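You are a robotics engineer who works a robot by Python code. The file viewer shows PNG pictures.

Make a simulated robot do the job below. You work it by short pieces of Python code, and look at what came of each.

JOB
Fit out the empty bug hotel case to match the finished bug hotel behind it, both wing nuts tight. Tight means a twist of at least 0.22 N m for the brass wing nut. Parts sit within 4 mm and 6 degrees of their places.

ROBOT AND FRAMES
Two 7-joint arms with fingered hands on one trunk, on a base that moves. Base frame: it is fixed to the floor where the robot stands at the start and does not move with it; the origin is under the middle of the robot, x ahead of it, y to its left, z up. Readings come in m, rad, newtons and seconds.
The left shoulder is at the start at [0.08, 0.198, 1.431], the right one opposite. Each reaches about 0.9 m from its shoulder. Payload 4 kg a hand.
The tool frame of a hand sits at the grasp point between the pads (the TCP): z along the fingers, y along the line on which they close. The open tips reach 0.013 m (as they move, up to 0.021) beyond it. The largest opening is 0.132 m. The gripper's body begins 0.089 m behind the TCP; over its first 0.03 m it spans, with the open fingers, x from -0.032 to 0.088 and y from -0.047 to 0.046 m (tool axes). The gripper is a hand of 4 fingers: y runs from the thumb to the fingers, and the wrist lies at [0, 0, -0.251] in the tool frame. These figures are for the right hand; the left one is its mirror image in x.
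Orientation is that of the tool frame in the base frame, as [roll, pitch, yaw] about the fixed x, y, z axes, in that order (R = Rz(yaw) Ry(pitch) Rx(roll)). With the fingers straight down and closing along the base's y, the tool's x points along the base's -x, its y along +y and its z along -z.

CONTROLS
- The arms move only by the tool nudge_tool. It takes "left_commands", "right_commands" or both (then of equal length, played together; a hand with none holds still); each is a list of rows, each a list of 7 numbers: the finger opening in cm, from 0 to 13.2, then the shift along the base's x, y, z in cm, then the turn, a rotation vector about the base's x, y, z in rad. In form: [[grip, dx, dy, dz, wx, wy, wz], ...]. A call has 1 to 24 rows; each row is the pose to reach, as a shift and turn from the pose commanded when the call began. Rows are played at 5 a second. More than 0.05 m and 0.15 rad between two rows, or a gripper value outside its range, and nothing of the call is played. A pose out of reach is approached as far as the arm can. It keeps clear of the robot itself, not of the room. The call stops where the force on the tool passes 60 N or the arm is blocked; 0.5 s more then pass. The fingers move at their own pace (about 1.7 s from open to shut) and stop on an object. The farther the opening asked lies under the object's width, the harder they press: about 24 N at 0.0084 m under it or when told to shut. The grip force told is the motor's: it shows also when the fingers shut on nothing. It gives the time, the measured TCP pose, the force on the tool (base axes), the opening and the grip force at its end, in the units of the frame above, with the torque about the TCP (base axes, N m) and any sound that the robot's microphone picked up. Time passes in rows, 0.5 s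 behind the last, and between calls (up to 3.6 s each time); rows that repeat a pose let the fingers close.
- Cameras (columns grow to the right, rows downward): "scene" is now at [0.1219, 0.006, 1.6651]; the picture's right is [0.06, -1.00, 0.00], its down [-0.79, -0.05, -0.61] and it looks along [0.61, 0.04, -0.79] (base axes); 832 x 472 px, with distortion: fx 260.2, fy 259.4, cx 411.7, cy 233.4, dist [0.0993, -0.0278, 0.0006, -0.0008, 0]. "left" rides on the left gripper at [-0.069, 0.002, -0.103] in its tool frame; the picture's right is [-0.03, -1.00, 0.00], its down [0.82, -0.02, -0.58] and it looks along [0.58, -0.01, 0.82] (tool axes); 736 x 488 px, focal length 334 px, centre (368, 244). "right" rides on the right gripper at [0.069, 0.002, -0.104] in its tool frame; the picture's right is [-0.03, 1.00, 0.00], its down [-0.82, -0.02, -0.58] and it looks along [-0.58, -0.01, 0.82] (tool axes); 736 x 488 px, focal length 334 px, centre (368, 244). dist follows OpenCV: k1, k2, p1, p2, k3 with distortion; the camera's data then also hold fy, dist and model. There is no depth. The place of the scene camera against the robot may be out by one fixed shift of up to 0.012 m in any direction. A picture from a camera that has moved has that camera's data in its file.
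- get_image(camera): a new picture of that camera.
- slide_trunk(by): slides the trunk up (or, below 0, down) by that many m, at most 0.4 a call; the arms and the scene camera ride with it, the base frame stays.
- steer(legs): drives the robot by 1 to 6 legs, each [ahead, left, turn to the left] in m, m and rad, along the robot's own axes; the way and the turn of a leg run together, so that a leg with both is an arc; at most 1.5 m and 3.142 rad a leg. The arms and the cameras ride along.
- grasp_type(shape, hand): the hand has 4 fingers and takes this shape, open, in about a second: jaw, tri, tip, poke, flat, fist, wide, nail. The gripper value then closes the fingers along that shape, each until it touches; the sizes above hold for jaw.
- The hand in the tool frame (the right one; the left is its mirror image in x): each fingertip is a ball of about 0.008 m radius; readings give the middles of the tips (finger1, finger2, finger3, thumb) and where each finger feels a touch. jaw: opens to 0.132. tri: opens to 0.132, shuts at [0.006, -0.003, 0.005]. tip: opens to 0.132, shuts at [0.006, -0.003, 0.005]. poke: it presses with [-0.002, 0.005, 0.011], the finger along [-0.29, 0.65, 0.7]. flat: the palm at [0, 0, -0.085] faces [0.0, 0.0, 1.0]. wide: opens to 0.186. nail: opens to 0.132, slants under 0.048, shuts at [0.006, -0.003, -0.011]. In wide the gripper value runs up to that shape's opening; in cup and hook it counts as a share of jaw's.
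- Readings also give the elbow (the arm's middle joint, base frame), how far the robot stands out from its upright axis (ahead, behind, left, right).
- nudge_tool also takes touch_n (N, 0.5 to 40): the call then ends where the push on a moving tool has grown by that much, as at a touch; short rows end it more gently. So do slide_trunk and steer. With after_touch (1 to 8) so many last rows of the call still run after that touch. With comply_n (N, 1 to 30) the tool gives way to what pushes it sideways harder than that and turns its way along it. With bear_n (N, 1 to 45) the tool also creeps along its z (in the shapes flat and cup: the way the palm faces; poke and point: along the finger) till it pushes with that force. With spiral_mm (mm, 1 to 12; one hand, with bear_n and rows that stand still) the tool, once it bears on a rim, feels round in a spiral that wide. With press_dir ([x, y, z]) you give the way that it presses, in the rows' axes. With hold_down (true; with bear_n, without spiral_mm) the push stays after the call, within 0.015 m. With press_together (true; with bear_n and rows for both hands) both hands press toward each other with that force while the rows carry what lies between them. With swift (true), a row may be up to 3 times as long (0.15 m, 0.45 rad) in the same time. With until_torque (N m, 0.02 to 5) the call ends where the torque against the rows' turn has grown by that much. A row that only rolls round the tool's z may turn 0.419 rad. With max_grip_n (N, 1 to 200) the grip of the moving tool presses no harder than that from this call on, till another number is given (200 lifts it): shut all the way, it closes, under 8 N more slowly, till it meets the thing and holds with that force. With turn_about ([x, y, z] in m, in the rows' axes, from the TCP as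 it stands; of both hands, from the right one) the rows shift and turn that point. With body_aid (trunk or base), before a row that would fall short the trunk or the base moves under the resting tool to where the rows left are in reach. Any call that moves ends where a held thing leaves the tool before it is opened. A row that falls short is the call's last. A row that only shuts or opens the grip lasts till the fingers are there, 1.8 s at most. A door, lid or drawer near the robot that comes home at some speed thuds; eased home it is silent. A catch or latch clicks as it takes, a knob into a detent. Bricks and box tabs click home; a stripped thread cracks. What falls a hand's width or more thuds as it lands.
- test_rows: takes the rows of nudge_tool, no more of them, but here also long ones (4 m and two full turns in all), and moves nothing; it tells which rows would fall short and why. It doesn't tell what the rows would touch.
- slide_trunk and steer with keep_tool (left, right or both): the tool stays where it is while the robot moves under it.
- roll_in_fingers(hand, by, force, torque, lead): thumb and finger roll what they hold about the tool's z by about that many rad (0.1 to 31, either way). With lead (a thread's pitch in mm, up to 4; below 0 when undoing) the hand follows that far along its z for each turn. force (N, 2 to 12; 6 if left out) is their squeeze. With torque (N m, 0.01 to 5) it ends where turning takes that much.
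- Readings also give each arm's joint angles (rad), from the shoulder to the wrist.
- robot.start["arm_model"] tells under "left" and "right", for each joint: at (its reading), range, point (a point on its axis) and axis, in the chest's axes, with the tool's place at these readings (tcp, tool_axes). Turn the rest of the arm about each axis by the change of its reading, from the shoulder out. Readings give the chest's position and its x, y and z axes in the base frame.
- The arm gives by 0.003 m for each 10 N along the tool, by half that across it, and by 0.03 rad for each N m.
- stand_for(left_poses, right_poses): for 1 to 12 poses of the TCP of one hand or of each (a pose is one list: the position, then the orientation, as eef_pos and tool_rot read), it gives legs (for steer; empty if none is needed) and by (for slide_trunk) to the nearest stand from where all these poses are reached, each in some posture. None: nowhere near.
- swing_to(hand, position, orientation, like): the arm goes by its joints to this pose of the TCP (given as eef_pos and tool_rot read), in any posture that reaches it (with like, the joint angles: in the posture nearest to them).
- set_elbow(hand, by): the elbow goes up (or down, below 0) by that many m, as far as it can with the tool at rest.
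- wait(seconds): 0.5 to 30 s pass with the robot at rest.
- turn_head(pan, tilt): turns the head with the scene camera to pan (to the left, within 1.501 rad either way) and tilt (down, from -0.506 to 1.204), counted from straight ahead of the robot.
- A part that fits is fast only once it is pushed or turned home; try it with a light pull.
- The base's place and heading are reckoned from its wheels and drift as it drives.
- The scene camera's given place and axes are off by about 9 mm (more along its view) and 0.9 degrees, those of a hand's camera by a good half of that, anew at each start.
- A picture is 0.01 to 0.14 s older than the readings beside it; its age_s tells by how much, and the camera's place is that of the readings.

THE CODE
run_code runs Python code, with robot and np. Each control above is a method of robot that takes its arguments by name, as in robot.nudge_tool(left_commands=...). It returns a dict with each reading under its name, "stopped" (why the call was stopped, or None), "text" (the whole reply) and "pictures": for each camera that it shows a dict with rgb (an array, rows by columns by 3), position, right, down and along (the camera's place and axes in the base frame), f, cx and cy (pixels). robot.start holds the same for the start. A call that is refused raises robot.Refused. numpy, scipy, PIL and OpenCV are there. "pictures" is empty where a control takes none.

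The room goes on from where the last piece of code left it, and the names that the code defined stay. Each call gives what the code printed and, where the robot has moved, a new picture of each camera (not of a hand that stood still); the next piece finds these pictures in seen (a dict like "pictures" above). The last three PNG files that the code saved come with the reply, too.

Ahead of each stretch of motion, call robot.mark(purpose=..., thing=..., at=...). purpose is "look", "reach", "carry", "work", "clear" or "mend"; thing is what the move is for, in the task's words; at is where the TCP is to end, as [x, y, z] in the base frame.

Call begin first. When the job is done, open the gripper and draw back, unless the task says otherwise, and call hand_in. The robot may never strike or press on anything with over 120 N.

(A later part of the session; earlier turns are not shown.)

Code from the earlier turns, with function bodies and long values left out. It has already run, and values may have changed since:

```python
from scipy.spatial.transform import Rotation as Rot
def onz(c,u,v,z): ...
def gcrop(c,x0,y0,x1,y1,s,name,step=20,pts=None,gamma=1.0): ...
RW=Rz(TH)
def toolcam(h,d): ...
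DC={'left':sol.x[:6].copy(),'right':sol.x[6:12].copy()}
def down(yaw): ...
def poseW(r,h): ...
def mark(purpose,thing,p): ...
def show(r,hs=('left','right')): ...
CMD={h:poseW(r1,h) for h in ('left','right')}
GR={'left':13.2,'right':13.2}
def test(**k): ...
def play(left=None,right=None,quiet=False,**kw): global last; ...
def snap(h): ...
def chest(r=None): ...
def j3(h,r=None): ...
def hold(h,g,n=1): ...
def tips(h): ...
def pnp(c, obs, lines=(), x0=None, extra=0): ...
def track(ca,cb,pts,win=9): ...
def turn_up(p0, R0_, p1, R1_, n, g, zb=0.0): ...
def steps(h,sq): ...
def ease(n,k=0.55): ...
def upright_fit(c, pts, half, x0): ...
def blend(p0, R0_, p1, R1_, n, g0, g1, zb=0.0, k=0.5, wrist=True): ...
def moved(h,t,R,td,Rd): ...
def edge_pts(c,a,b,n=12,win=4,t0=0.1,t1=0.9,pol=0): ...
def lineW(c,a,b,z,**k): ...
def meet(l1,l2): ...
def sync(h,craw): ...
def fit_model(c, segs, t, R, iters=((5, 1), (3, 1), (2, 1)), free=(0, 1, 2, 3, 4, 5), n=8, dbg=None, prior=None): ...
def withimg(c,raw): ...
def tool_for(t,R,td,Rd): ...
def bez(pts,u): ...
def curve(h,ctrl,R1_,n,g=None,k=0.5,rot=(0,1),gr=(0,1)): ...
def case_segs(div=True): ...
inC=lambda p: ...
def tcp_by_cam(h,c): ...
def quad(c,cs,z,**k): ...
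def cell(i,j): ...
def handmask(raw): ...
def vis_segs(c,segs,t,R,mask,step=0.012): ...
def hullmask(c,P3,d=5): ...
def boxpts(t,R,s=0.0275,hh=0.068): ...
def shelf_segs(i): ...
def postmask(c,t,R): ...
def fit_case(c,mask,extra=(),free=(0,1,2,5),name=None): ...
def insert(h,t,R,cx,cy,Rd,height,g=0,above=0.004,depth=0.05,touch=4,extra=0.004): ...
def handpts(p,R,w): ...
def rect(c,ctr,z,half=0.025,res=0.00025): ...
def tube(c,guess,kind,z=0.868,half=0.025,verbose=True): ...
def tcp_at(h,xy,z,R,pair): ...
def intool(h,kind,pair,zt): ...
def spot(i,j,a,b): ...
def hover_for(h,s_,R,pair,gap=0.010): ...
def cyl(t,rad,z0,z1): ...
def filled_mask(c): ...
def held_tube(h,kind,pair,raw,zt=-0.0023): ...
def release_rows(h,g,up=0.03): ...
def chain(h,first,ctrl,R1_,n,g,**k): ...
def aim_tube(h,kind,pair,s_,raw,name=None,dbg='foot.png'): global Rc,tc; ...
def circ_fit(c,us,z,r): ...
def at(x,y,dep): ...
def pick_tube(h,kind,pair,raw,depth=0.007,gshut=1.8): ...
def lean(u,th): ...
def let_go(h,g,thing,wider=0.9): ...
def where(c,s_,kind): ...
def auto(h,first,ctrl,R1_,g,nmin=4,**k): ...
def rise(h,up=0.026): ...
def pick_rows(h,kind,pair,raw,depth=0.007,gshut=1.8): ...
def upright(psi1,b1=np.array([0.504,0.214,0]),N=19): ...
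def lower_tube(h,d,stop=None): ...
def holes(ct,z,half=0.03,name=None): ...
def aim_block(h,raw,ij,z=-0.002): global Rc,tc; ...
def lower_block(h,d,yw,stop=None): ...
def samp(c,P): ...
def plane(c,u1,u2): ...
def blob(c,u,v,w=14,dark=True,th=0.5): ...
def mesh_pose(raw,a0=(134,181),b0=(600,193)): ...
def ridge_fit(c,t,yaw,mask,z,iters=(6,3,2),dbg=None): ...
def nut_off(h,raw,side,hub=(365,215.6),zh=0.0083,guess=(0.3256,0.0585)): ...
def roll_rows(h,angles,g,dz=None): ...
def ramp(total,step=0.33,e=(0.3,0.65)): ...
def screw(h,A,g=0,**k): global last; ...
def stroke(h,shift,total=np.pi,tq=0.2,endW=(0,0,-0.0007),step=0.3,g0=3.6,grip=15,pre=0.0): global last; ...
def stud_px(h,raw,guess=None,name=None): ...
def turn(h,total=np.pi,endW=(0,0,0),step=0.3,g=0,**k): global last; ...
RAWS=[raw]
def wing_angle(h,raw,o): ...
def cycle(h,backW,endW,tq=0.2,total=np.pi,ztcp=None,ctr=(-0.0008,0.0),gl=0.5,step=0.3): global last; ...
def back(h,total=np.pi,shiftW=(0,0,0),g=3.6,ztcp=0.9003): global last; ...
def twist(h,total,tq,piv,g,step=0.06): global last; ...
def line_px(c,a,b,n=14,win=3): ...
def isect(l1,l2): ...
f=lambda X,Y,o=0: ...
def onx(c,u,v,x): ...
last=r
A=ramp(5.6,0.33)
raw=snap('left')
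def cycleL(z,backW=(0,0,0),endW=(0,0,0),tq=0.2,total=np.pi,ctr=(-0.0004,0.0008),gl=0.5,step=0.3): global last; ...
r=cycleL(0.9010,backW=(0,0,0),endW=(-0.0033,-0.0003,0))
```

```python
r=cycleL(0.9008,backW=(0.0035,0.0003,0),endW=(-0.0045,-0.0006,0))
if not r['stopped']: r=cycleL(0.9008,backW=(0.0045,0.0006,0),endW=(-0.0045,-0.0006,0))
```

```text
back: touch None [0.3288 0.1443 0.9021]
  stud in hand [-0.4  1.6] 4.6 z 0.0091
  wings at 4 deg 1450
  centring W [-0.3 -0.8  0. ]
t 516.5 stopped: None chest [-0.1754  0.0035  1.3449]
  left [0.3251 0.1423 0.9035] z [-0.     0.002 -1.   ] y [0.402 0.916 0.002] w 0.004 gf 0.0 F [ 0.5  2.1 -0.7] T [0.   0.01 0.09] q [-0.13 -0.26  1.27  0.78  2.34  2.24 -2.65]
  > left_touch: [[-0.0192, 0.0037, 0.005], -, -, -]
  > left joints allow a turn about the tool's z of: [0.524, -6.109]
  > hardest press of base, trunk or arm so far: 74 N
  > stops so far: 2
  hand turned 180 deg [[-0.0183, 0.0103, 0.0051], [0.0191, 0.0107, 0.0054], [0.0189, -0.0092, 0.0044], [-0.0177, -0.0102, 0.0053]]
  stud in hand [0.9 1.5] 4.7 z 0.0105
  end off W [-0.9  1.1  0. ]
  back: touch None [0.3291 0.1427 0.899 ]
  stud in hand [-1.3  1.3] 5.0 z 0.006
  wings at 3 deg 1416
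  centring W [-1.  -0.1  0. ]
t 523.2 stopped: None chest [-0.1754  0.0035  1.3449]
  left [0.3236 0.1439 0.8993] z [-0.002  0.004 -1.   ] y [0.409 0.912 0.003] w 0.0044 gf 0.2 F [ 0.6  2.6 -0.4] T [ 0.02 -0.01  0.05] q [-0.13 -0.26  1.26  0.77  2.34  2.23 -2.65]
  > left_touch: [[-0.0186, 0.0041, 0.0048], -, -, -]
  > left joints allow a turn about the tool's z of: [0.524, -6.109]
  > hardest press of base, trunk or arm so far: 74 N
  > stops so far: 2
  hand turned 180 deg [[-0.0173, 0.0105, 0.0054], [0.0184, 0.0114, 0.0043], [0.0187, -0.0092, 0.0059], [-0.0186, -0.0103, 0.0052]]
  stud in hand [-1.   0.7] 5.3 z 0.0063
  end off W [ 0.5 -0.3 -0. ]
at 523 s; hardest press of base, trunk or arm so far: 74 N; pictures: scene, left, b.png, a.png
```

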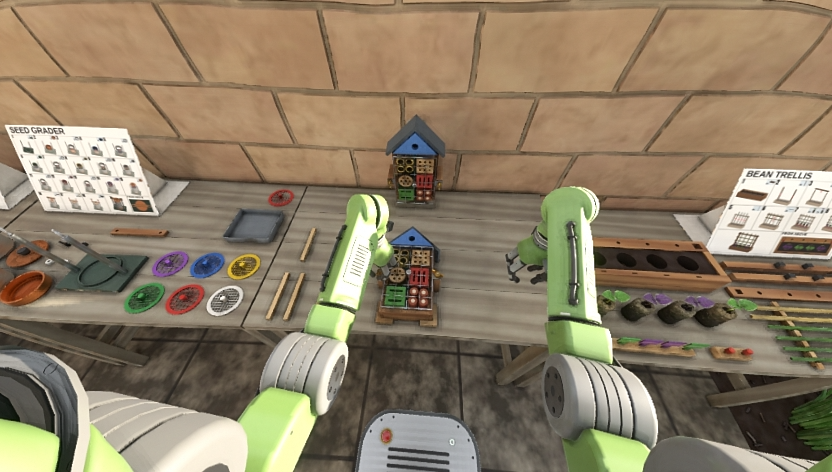

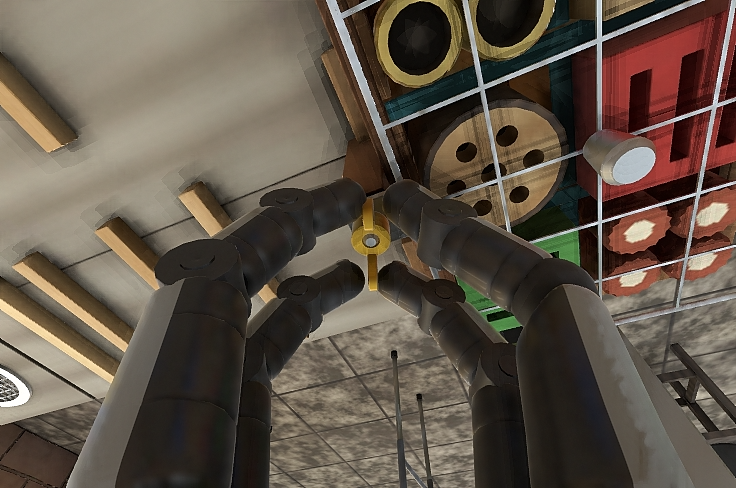

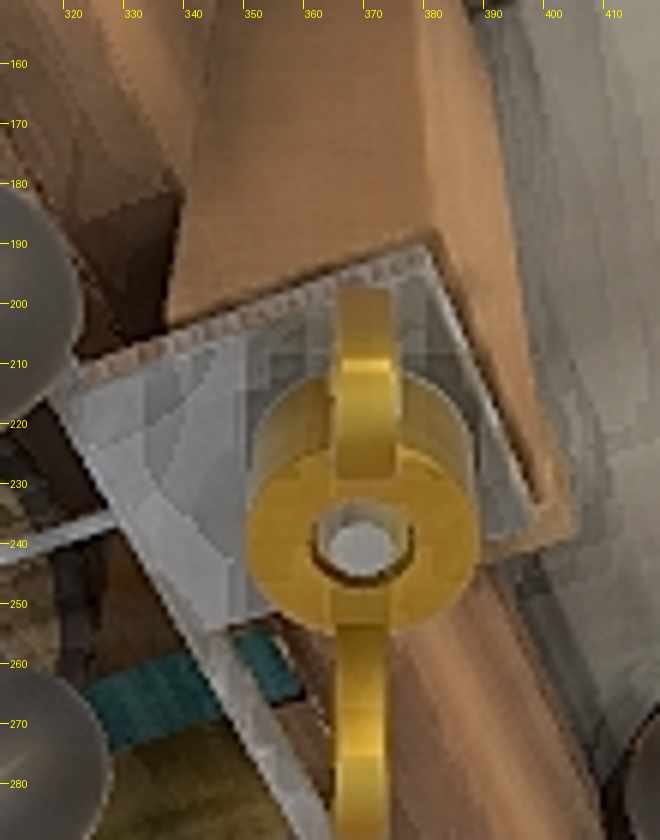

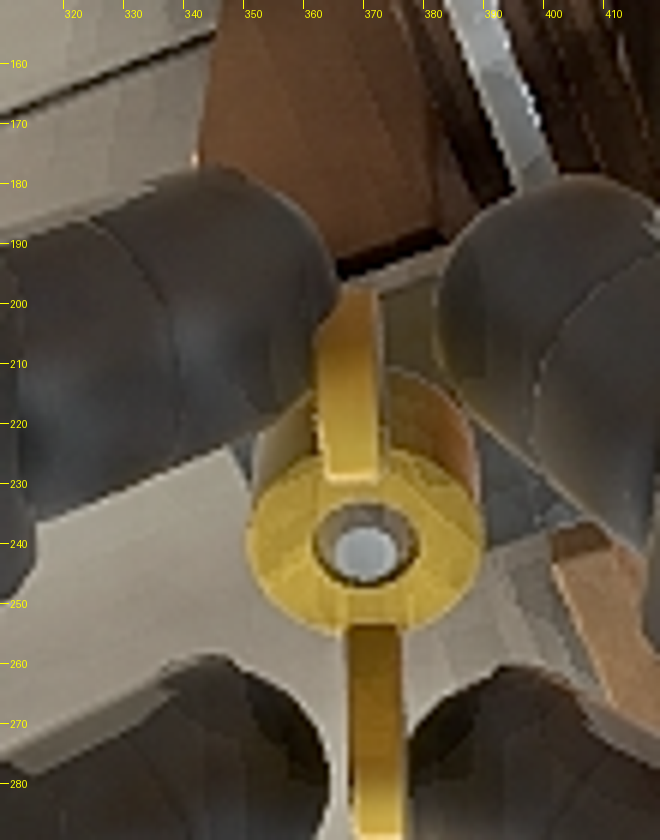

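```python
r=cycleL(0.9000,backW=(0.0040,0.0004,0),endW=(-0.004,-0.0003,0),tq=0.14)
if not r['stopped']: r=cycleL(0.9000,backW=(0.0040,0.0004,0),endW=(-0.004,-0.0003,0),tq=0.14)
```

```text
back: touch None [0.3284 0.1428 0.899 ]
  stud in hand [-1.5 -0.7] 5.7 z 0.006
  wings at -2 deg 1380
  centring W [-0.4  1.8  0. ]
t 529.9 stopped: None chest [-0.175   0.0016  1.3456]
  left [0.3243 0.1448 0.8981] z [ 0.001  0.002 -1.   ] y [0.411 0.912 0.003] w 0.0064 gf 6.9 F [ 2.8 -1.9  0.3] T [-0.03 -0.03  0.03] q [-0.13 -0.27  1.27  0.78  2.35  2.23 -2.65]
  > left_touch: [[-0.0176, 0.0029, 0.0029], [0.0176, 0.0006, 0.0027], [0.017, -0.0027, 0.0027], [-0.0179, -0.0009, 0.0034]]
  > left joints allow a turn about the tool's z of: [0.524, -6.109]
  > hardest press of base, trunk or arm so far: 74 N
  > stops so far: 2
  hand turned 181 deg [[-0.0185, 0.0092, 0.0047], [0.0176, 0.0055, 0.0034], [0.018, -0.009, 0.0022], [-0.0192, -0.0062, 0.0027]]
  stud in hand [-0.4 -0.3] 4.9 z 0.0051
  end off W [-0.4 -1.  -0. ]
  back: touch None [0.3273 0.1449 0.9026]
  stud in hand [-0.5  2.1] 5.9 z 0.0096
  wings at -0 deg 1420
  centring W [-0.6 -1.1 -0. ]
t 537.0 stopped: None chest [-0.1761  0.004   1.345 ]
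  left [0.3235 0.1444 0.9024] z [ 0.002  0.005 -1.   ] y [0.405 0.914 0.006] w 0.0066 gf 5.9 F [1.6 2.2 0.3] T [-0.   -0.04 -0.01] q [-0.13 -0.27  1.28  0.78  2.34  2.23 -2.65]
  > left_touch: [[-0.0192, 0.0034, 0.0039], [0.017, 0.0009, 0.0023], [0.0176, -0.002, 0.0035], [-0.018, -0.0009, 0.003]]
  > left joints allow a turn about the tool's z of: [0.524, -6.109]
  > hardest press of base, trunk or arm so far: 74 N
  > stops so far: 2
  hand turned 180 deg [[-0.0186, 0.0094, 0.004], [0.0169, 0.0071, 0.0033], [0.0181, -0.0077, 0.0035], [-0.0187, -0.0067, 0.0033]]
  stud in hand [-0.5  0.3] 5.8 z 0.0094
  end off W [-0.1 -0.5 -0. ]
at 537 s; hardest press of base, trunk or arm so far: 74 N; pictures: scene, b.png, a.png
```

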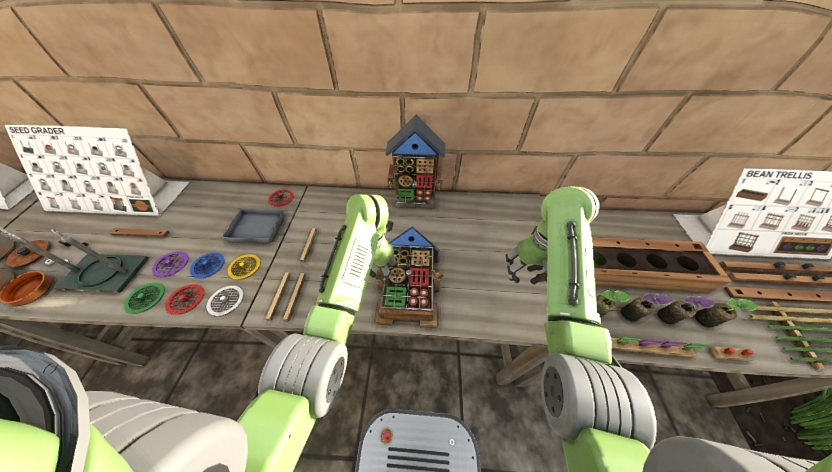

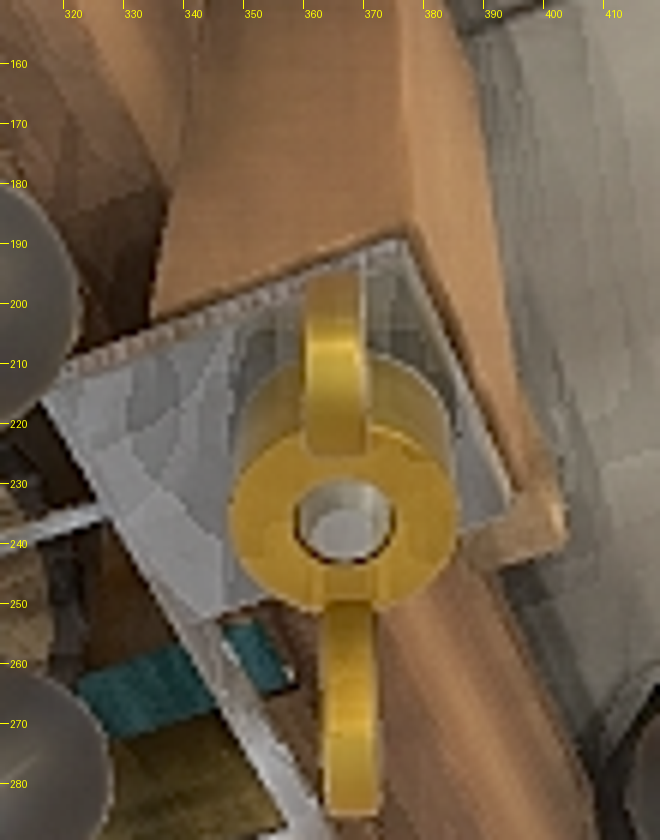

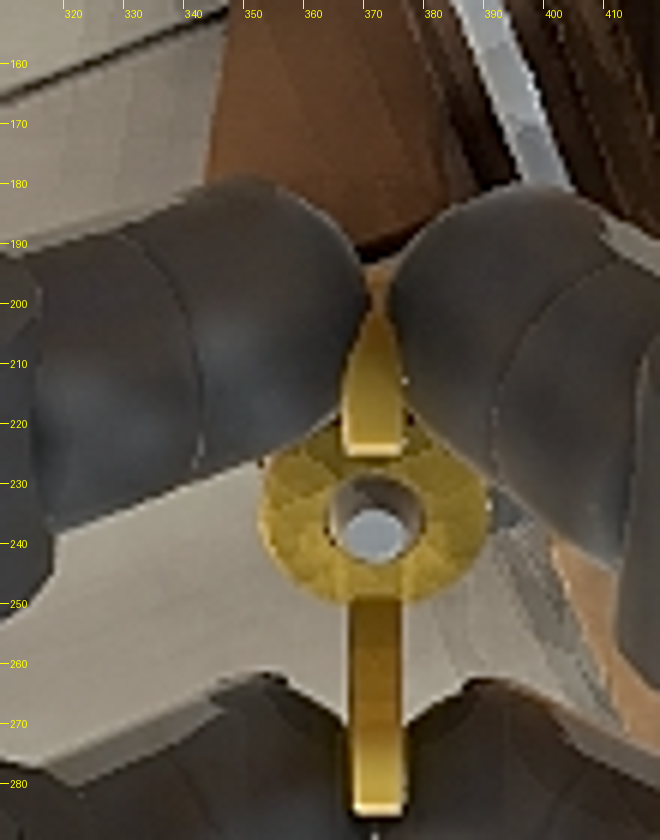

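```python
r=cycleL(0.9008,backW=(0.0040,-0.0003,0),endW=(-0.004,-0.0003,0),tq=0.12,step=0.2)
```

```text
back: touch None [0.3261 0.1425 0.9011]
  stud in hand [-1.2 -0.1] 6.3 z 0.0081
  wings at -3 deg 1362
  centring W [-0.4  1.2 -0. ]
t 545.2 stopped: None chest [-0.1765  0.0034  1.3453]
  left [0.3223 0.1455 0.8997] z [-0.002 -0.003 -1.   ] y [ 0.406  0.914 -0.004] w 0.0047 gf 0.2 F [ 0.1  0.3 -0.1] T [ 0.01  0.01 -0.01] q [-0.13 -0.27  1.28  0.78  2.35  2.23 -2.65]
  > left joints allow a turn about the tool's z of: [0.524, -6.109]
  > hardest press of base, trunk or arm so far: 74 N
  > stops so far: 2
  hand turned 180 deg [[-0.018, 0.0096, 0.0045], [0.018, 0.0109, 0.0046], [0.0178, -0.0105, 0.0052], [-0.019, -0.0096, 0.0047]]
  stud in hand [-2.6  0.1] 6.0 z 0.0067
  end off W [ 1.7 -1.5  0. ]
at 545 s; hardest press of base, trunk or arm so far: 74 N; pictures: scene, b.png, a.png
```

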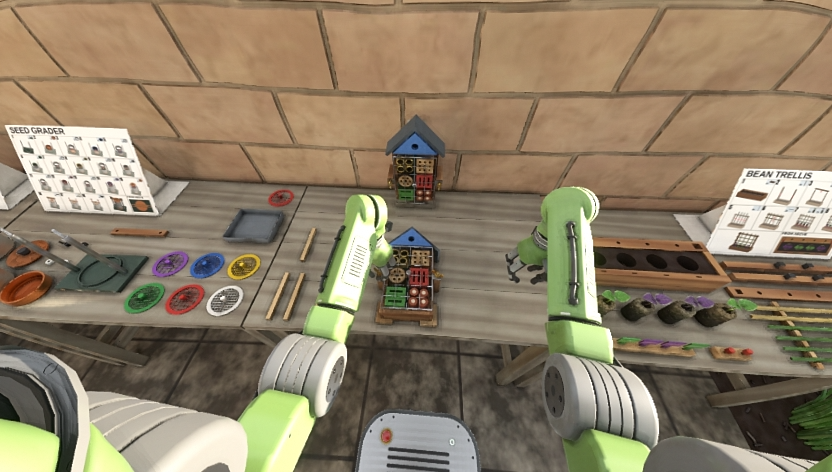

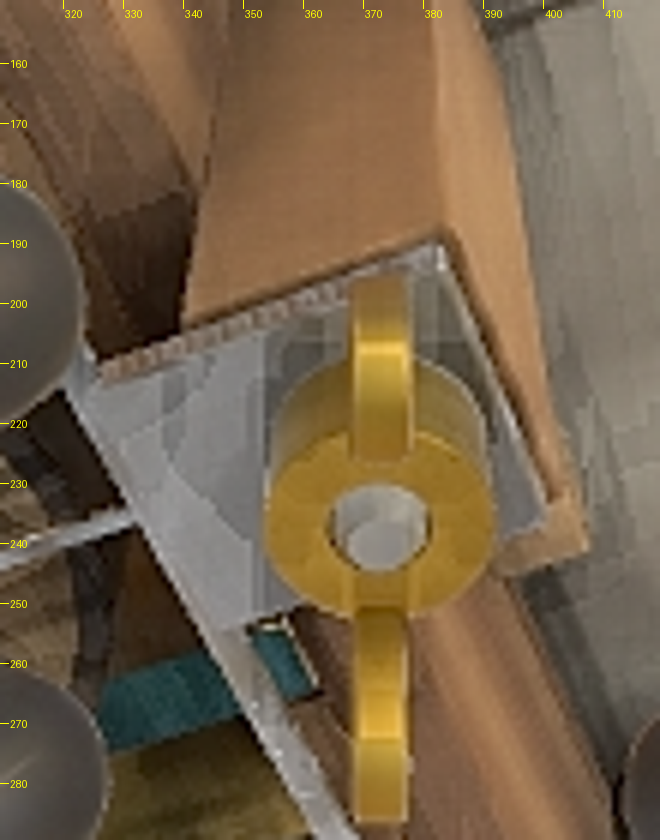

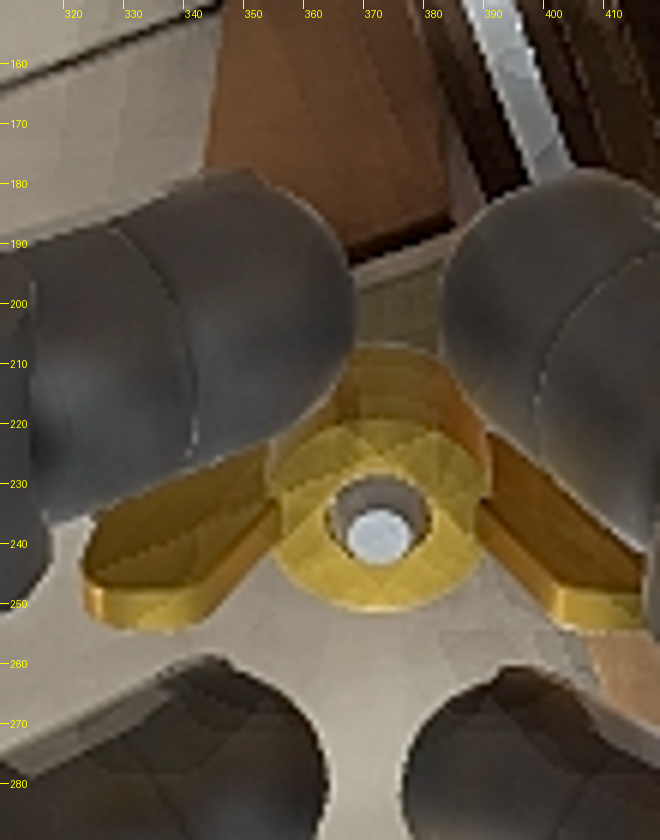

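```python
raw=RAWS[-1];ct=withimg(toolcam('left',DC['left']),raw);pz=poseW(last,'left')[0][2]
hubT=onz(ct,372.4,235.2,pz-0.8905);wa=onz(ct,333,250.7,pz-0.901);wb=onz(ct,410,251.5,pz-0.901);print(hubT,wa,wb)
p0,R0=poseW(last,'left');wl=R0@(wb-wa);wang=np.degrees(np.arctan2(wl[1],wl[0]))%180;print('wing line',wang,'hub W',p0+R0@hubT)
yaw=np.radians(wang+55-90);S=np.array([0.3244,0.1430]);R1=down(yaw);pe=np.r_[S,0]-R1@[-0.0185,0.0005,0];pe[2]=0.8992
mark('work','left wing nut',pe)
CMD['left']=(p0,R0)
sq=[(p0,R0,5.0)];n=8
for u in ease(n,0.2):
    Ru=Rot.from_rotvec(Rot.from_matrix(R1@R0.T).as_rotvec()*u).as_matrix()@R0;sq.append((p0*(1-u)+pe*u,Ru,5.0))
print(steps('left',sq),pe);test(left=sq)
```

```text
[-0.0014  0.0001  0.0092] [-0.0013  0.0144 -0.0013] [-0.0018 -0.0135 -0.0013]
wing line 67.08711862487911 hub W [0.3236 0.145  0.8905]
(np.float64(0.27), np.float64(0.144)) [0.309  0.1327 0.8992]
every row is in reach
left fingertips at the last pose, as now bent (base frame): [[0.656, 0.3, 0.894], [0.632, 0.273, 0.894], [0.647, 0.259, 0.894], [0.672, 0.287, 0.894]]
--
at 545 s; hardest press of base, trunk or arm so far: 74 N; pictures: scene
```

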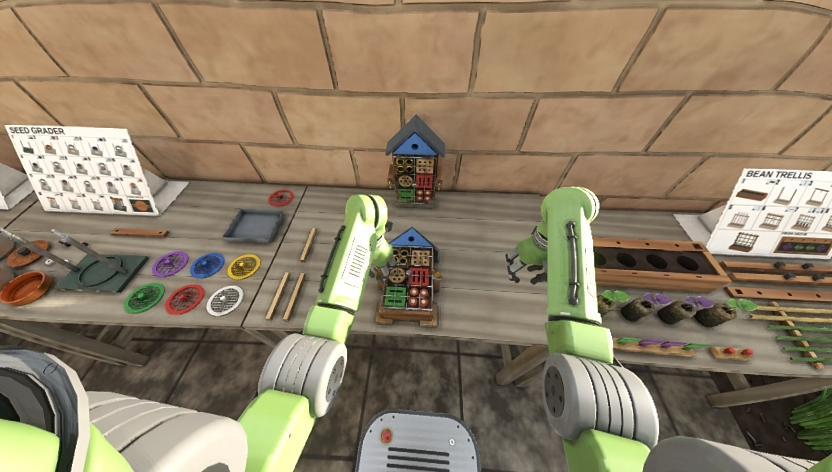

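```python
sq=[(p+np.array([-0.0002,0.0007,0])*i/(len(sq)-1),R,g) for i,(p,R,g) in enumerate(sq)]
r=play(left=sq);print(r.get('left_touch'),r['left_fingertips'])
raw=snap('left');RAWS.append(raw);gcrop(raw,270,120,480,300,5,'a.png',step=10,gamma=0.8)
```

```text
left off mm [-1.1 -0.7  0.3] mrad [7.  6.8 5.6]
t 548.1 stopped: None chest [-0.1767  0.0034  1.3453]
  left [0.3077 0.1328 0.8995] z [-0.007  0.007 -1.   ] y [-0.536  0.844  0.01 ] w 0.0497 gf 0.1 F [-0.8 -0.4  0. ] T [0.02 0.   0.02] q [-0.17 -0.27  1.16  0.96  2.26  2.34 -1.71]
  > left joints allow a turn about the tool's z of: [1.396, -5.061]
  > hardest press of base, trunk or arm so far: 74 N
  > stops so far: 2
None [[-0.0178, 0.033, 0.0052], [0.0176, 0.0333, 0.0056], [0.0181, -0.0341, 0.0049], [-0.0184, -0.0331, 0.005]]
at 548 s; hardest press of base, trunk or arm so far: 74 N; pictures: scene, left, a.png
```

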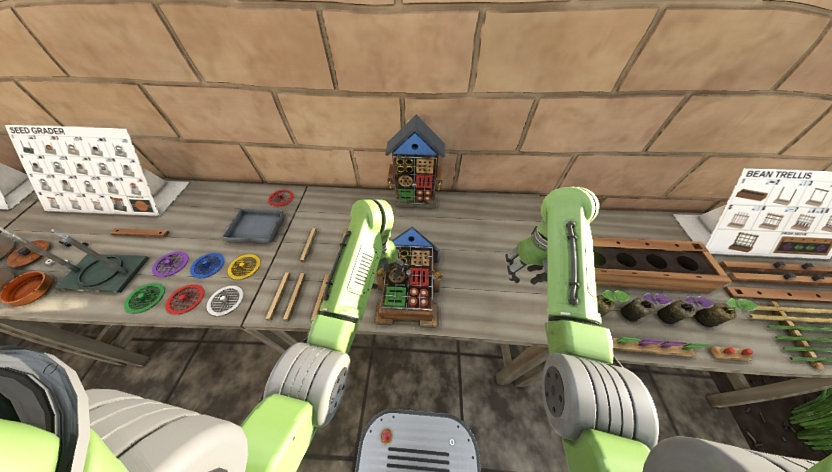

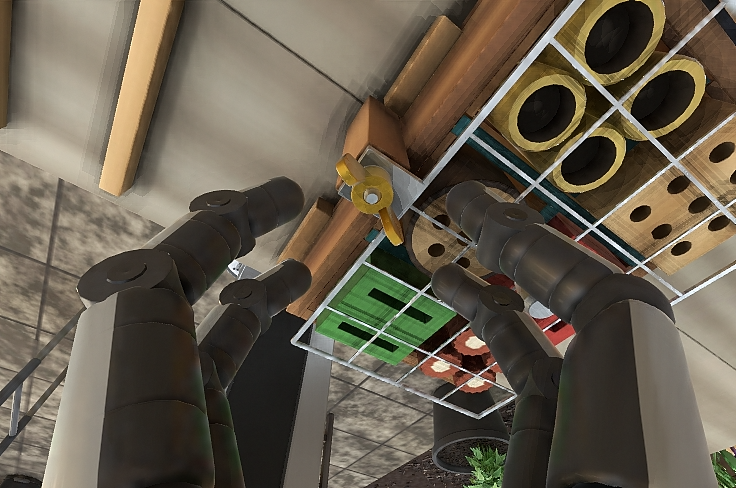

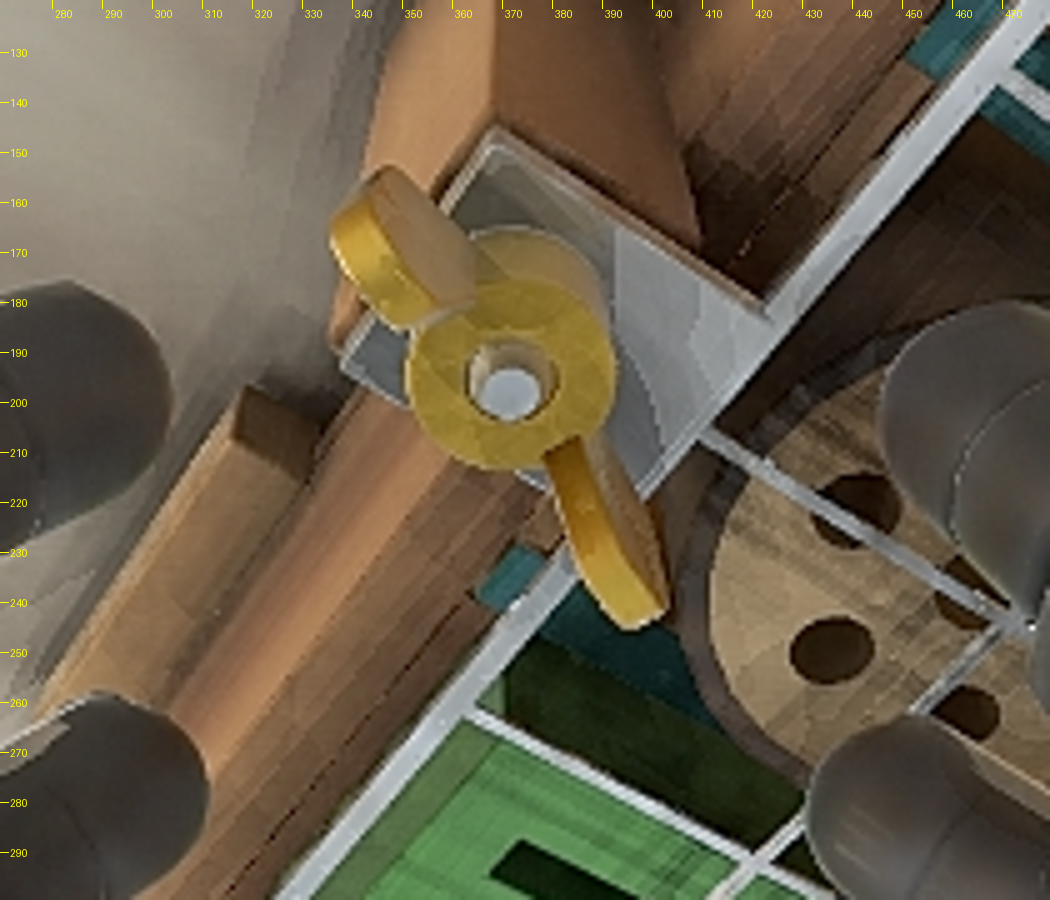

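```python
ct=withimg(toolcam('left',DC['left']),raw);p0,R0=poseW(last,'left');hubT=onz(ct,371.7,194.5,p0[2]-0.8905);print(hubT)
dW=R0@np.r_[hubT[:2]-[-0.0183,0.0003],0];print(dW*1000)
pc,Rcm=CMD['left'];pe=pc+np.r_[dW[:2],0.8985-p0[2]];R1=Rot.from_rotvec([-0.004,-0.004,0]).as_matrix()@Rcm
r=play(left=[(pe,R1,3.0),(pe,R1,1.1),(pe,R1,1.1)],max_grip_n=24);print(r.get('left_touch'),r['left_fingertips'])
raw=snap('left');RAWS.append(raw);gcrop(raw,270,120,480,300,5,'a.png',step=10,gamma=0.8)
```

```text
[-0.0191  0.001   0.009 ]
[0.2751 0.9684 0.0049]
  left off mm [-1.7 -1.3  1.7] mrad [2.9 0.9 2.6]
t 550.0 stopped: None chest [-0.1769  0.0036  1.3453]
  left [0.3074 0.1331 0.8999] z [ 0.003 -0.001 -1.   ] y [-0.533  0.846 -0.003] w 0.0104 gf 1.3 F [-0.1  0.6 -0.6] T [-0.01  0.02  0.01] q [-0.16 -0.28  1.15  0.98  2.28  2.33 -1.7 ]
  > left_mean force: [-0.09, 0.11, -0.51]
  > left_touch: [[-0.0202, 0.0077, 0.0053], -, -, [-0.0182, -0.0066, 0.0064]]
  > right_mean force: [0.24, -0.2, 0.06]
  > left joints allow a turn about the tool's z of: [1.396, -5.061]
  > hardest press of base, trunk or arm so far: 74 N
  > stops so far: 2
[[-0.0202, 0.0077, 0.0053], None, None, [-0.0182, -0.0066, 0.0064]] [[-0.0178, 0.0139, 0.0052], [0.018, 0.0094, 0.0043], [0.0179, -0.008, 0.0036], [-0.0185, -0.0125, 0.0051]]
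at 550 s; hardest press of base, trunk or arm so far: 74 N; pictures: scene, left, a.png
```

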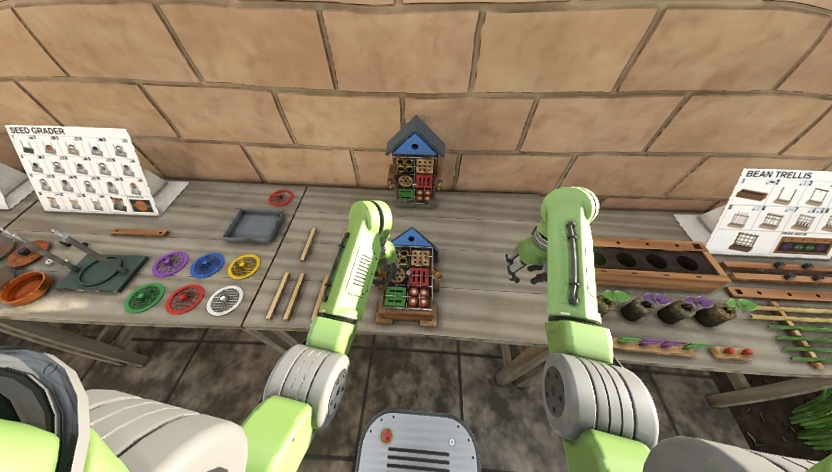

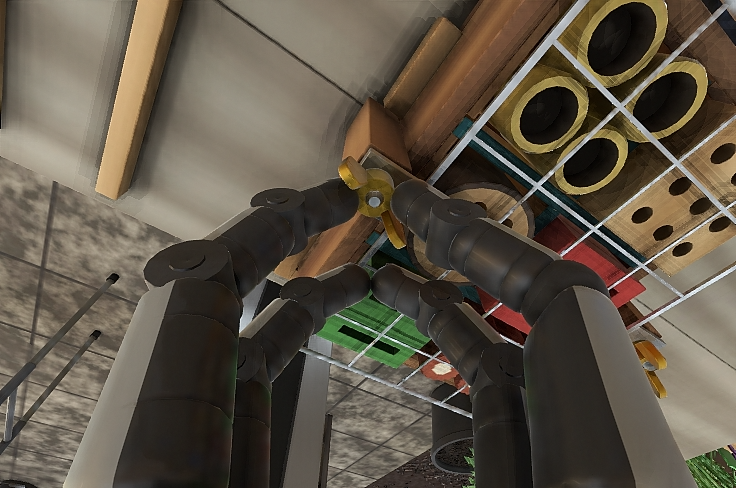

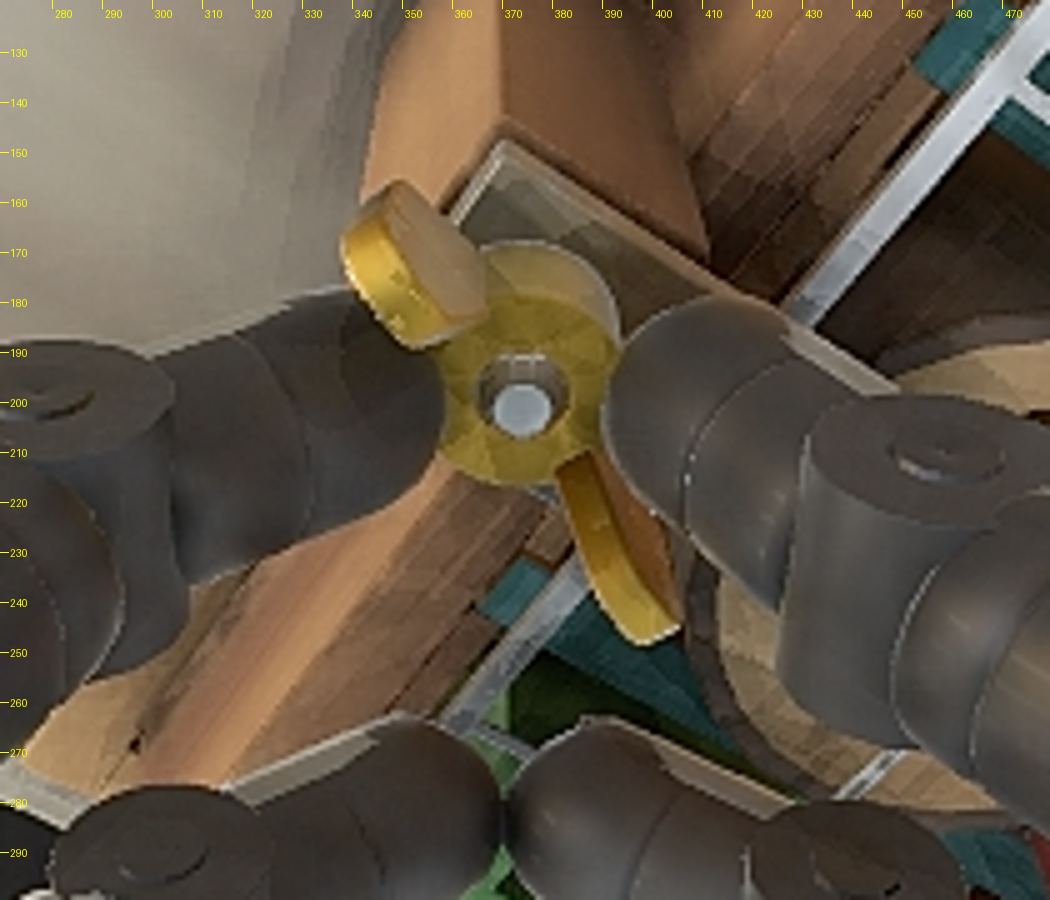

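```python
mark('work','left wing nut',(0.306,0.146,0.899))
pivL=[-0.0185,0.0005,0.005]
r=twist('left',0.9,0.26,pivL,1.1);print(r.get('left_touch'))
raw=snap('left');RAWS.append(raw);gcrop(raw,270,120,480,300,5,'a.png',step=10,gamma=0.8)
```

```text
t 555.3 stopped: None chest [-0.1767  0.0034  1.3453]
  left [0.3076 0.149  0.8999] z [-0.001 -0.002 -1.   ] y [ 0.325  0.946 -0.002] w 0.0113 gf 1.1 F [ 0.6  1.6 -0.3] T [0.02 0.03 0.27] q [-0.12 -0.35  1.29  0.85  2.34  2.25 -2.59]
  > left_touch: [[-0.0228, 0.0128, 0.0057], -, -, [-0.0152, -0.013, 0.0058]]
  > left joints allow a turn about the tool's z of: [0.524, -5.934]
  > hardest press of base, trunk or arm so far: 74 N
  > stops so far: 2
  hand turned 51.2 deg; torque about the stud 0.239 [[-0.018, 0.0145, 0.0056], [0.0183, 0.0116, 0.0039], [0.0187, -0.0115, 0.0054], [-0.0194, -0.0148, 0.0048]]
  >> left_wrist_torque: [0.01, 0.03, 0.27]
  >> right_wrist_torque: [-0.01, -0.02, -0.01]
[[-0.0228, 0.0128, 0.0057], None, None, [-0.0152, -0.013, 0.0058]]
at 555 s; hardest press of base, trunk or arm so far: 74 N; pictures: scene, left, a.png
```

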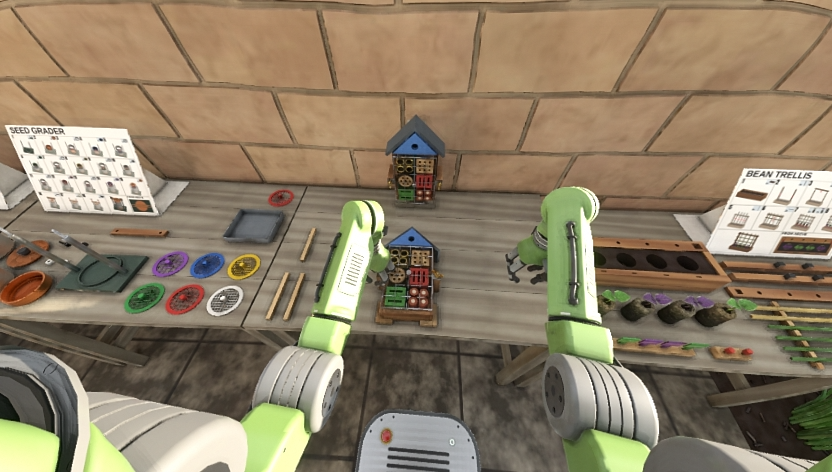

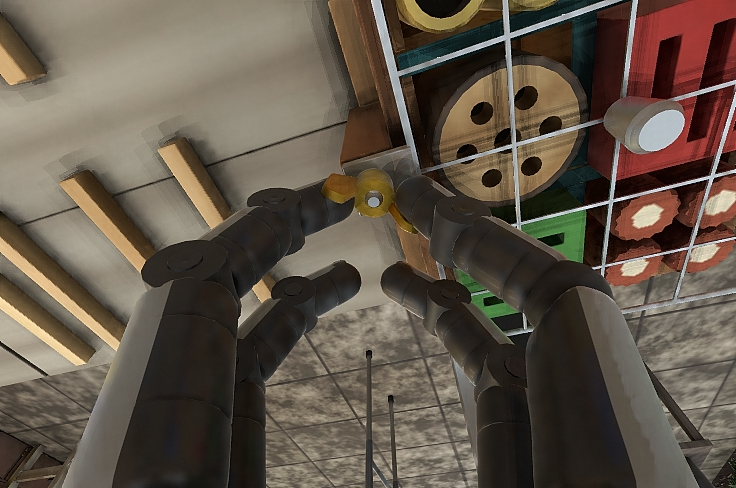

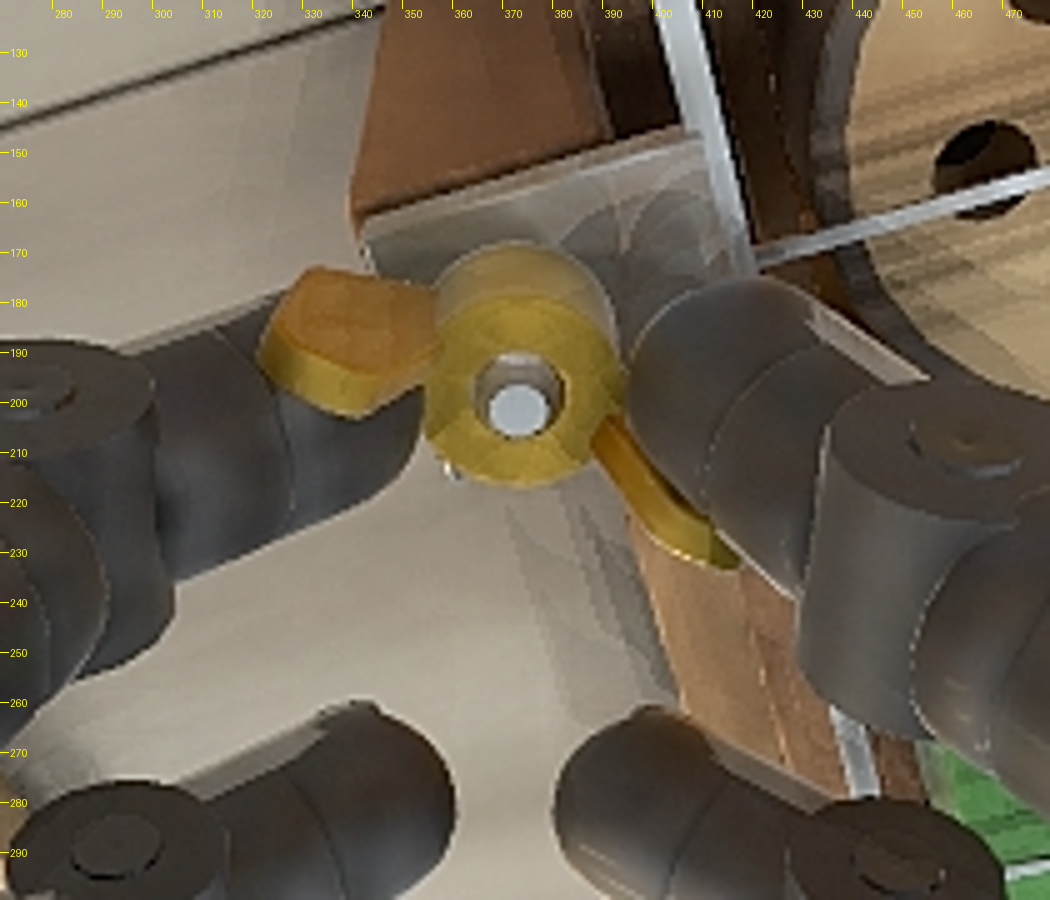

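```python
r=twist('left',0.2,0.09,pivL,1.1,step=0.04);print(r.get('left_touch'))
def tq_now(h,piv,r):
    R1=poseW(r,h)[1];return (np.array(r[h+'_wrist_torque'])-np.cross(RW@(R1@np.array(piv)),r[h+'_force']))[2]
L=[]
for i in range(8):
    q=robot.get_image(camera='left')
    if 'left_wrist_torque' in q: L.append(tq_now('left',pivL,q))
print(np.round(L,3),np.mean(L) if L else None)
raw=q['pictures']['left'];RAWS.append(raw);gcrop(raw,270,120,480,300,5,'a.png',step=10,gamma=0.8)
```

```text
t 557.2 stopped: stopped in row 5 (left hand): the torque grew by the amount asked; the commanded pose is now the measured one chest [-0.1769  0.0036  1.3453]
  left [0.3072 0.152  0.8996] z [ 0.004 -0.001 -1.   ] y [0.489 0.872 0.002] w 0.0113 gf 2.4 F [0.5 0.8 1.1] T [0.01 0.01 0.34] q [-0.11 -0.36  1.31  0.83  2.35  2.23 -2.76]
  > left_touch: [[-0.0235, 0.0137, 0.0057], -, -, [-0.0149, -0.0123, 0.0048]]
  > left joints allow a turn about the tool's z of: [0.349, -6.283]
  > hardest press of base, trunk or arm so far: 74 N
  > stops so far: 2
  > stopped in row 5 (left hand): the torque grew by the amount asked; the commanded pose is now the measured one
  hand turned 10.3 deg; torque about the stud 0.323 [[-0.018, 0.0145, 0.0056], [0.0187, 0.0088, 0.0041], [0.0184, -0.0096, 0.004], [-0.0194, -0.0148, 0.0048]]
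  >> left_wrist_torque: [0.01, 0.01, 0.34]
  >> right_wrist_torque: [0.0, 0.01, -0.01]
  >> stopped in row 5 (left hand): the torque grew by the amount asked; the commanded pose is now the measured one
[[-0.0235, 0.0137, 0.0057], None, None, [-0.0149, -0.0123, 0.0048]]
[] None
at 557 s; hardest press of base, trunk or arm so far: 74 N; pictures: scene, left, a.png
```

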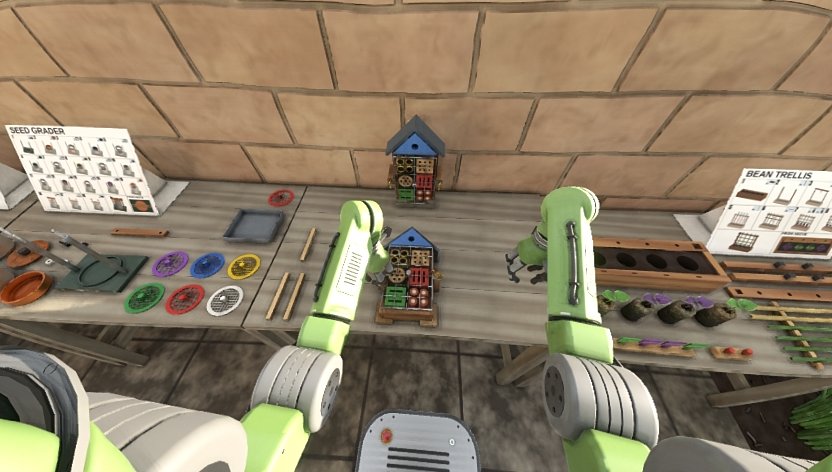

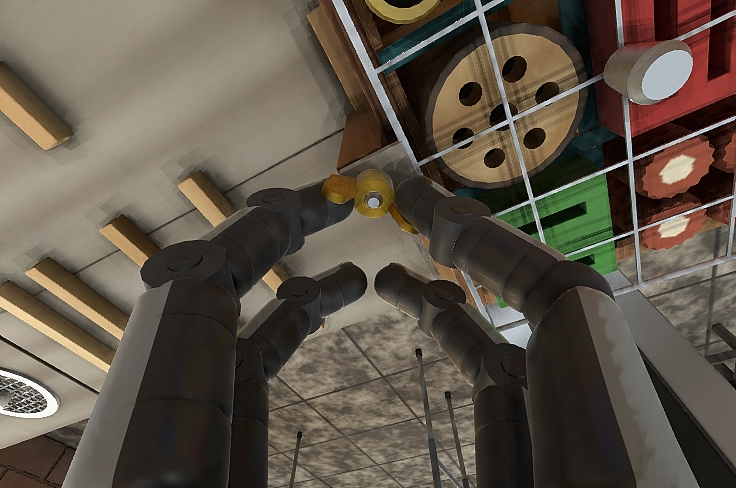

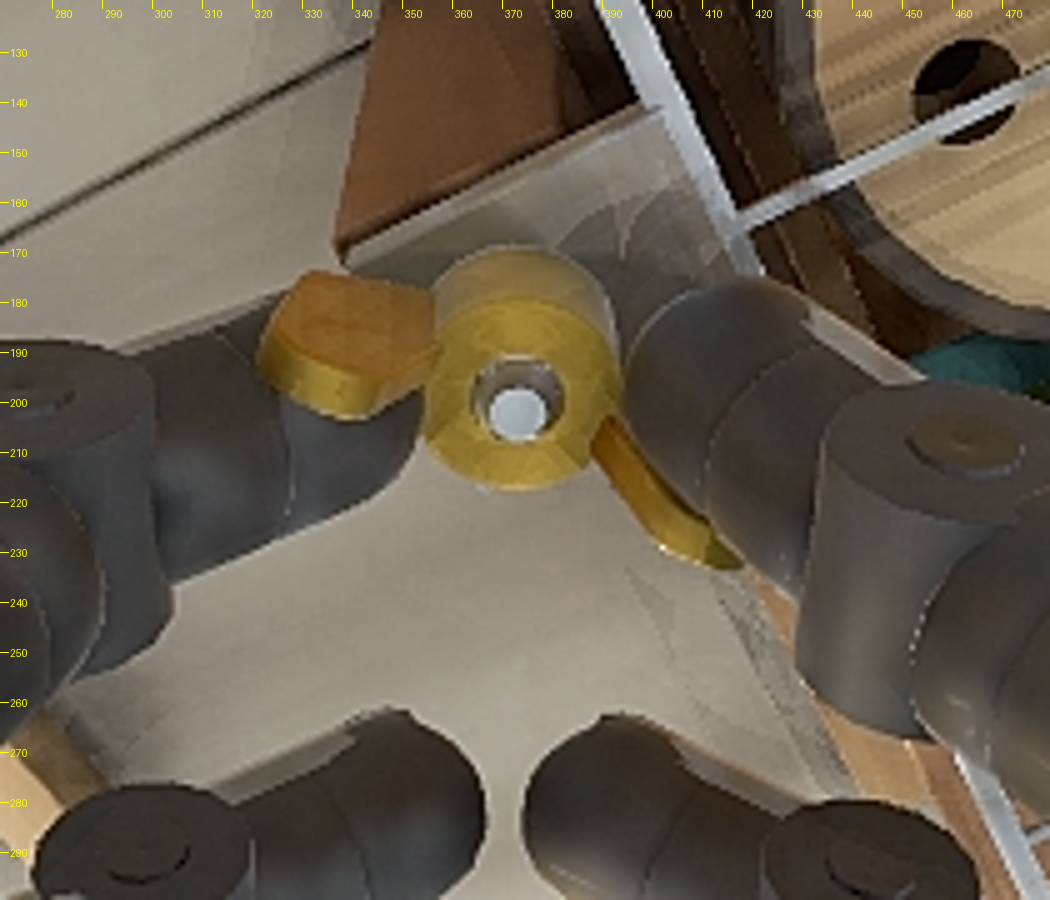

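```python
pe=np.array([0.29,0.29,0.97]);mark('clear','left wing nut',pe)
p0,R0=CMD['left']
first=[(p0,R0,4.2),(p0+[0,0,0.008],R0,4.2),(p0+[0,0,0.026],R0,4.2)]
sq=auto('left',first,[(0.305,0.16,0.965),pe],down(np.radians(-15)),4.2,nmin=6)
print(len(sq),steps('left',sq));test(left=sq)
r=play(left=sq);print(r.get('left_touch'),j3('left'))
sc=robot.get_image(camera='scene')['pictures']['scene'];gcrop(sc,360,100,470,335,5,'a.png',step=20)
raw=snap('left');RAWS.append(raw)
```

```text
9 (np.float64(3.78), np.float64(0.055))
every row is in reach
left fingertips at the last pose, as now bent (base frame): [[0.607, 0.442, 0.963], [0.571, 0.437, 0.964], [0.571, 0.418, 0.964], [0.609, 0.412, 0.964]]
--
  left off mm [ 0.9 -1.6 -2.2] mrad [-7.9  0.1 -9.6]
t 560.1 stopped: None chest [-0.176   0.003   1.3445]
  left [0.2909 0.2884 0.9678] z [-0.    -0.008 -1.   ] y [ 0.268  0.963 -0.008] w 0.0409 gf 0.0 F [-0.7  0.1  0.7] T [-0.01 -0.02  0.01] q [ 0.24 -0.44  1.58  0.76  2.21  2.44 -3.01]
  > left joints allow a turn about the tool's z of: [0.0, -6.283]
  > hardest press of base, trunk or arm so far: 74 N
  > stops so far: 2
None [ 0.0087  0.1805 -0.1516]
at 560 s; hardest press of base, trunk or arm so far: 74 N; pictures: scene, left, a.png
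```

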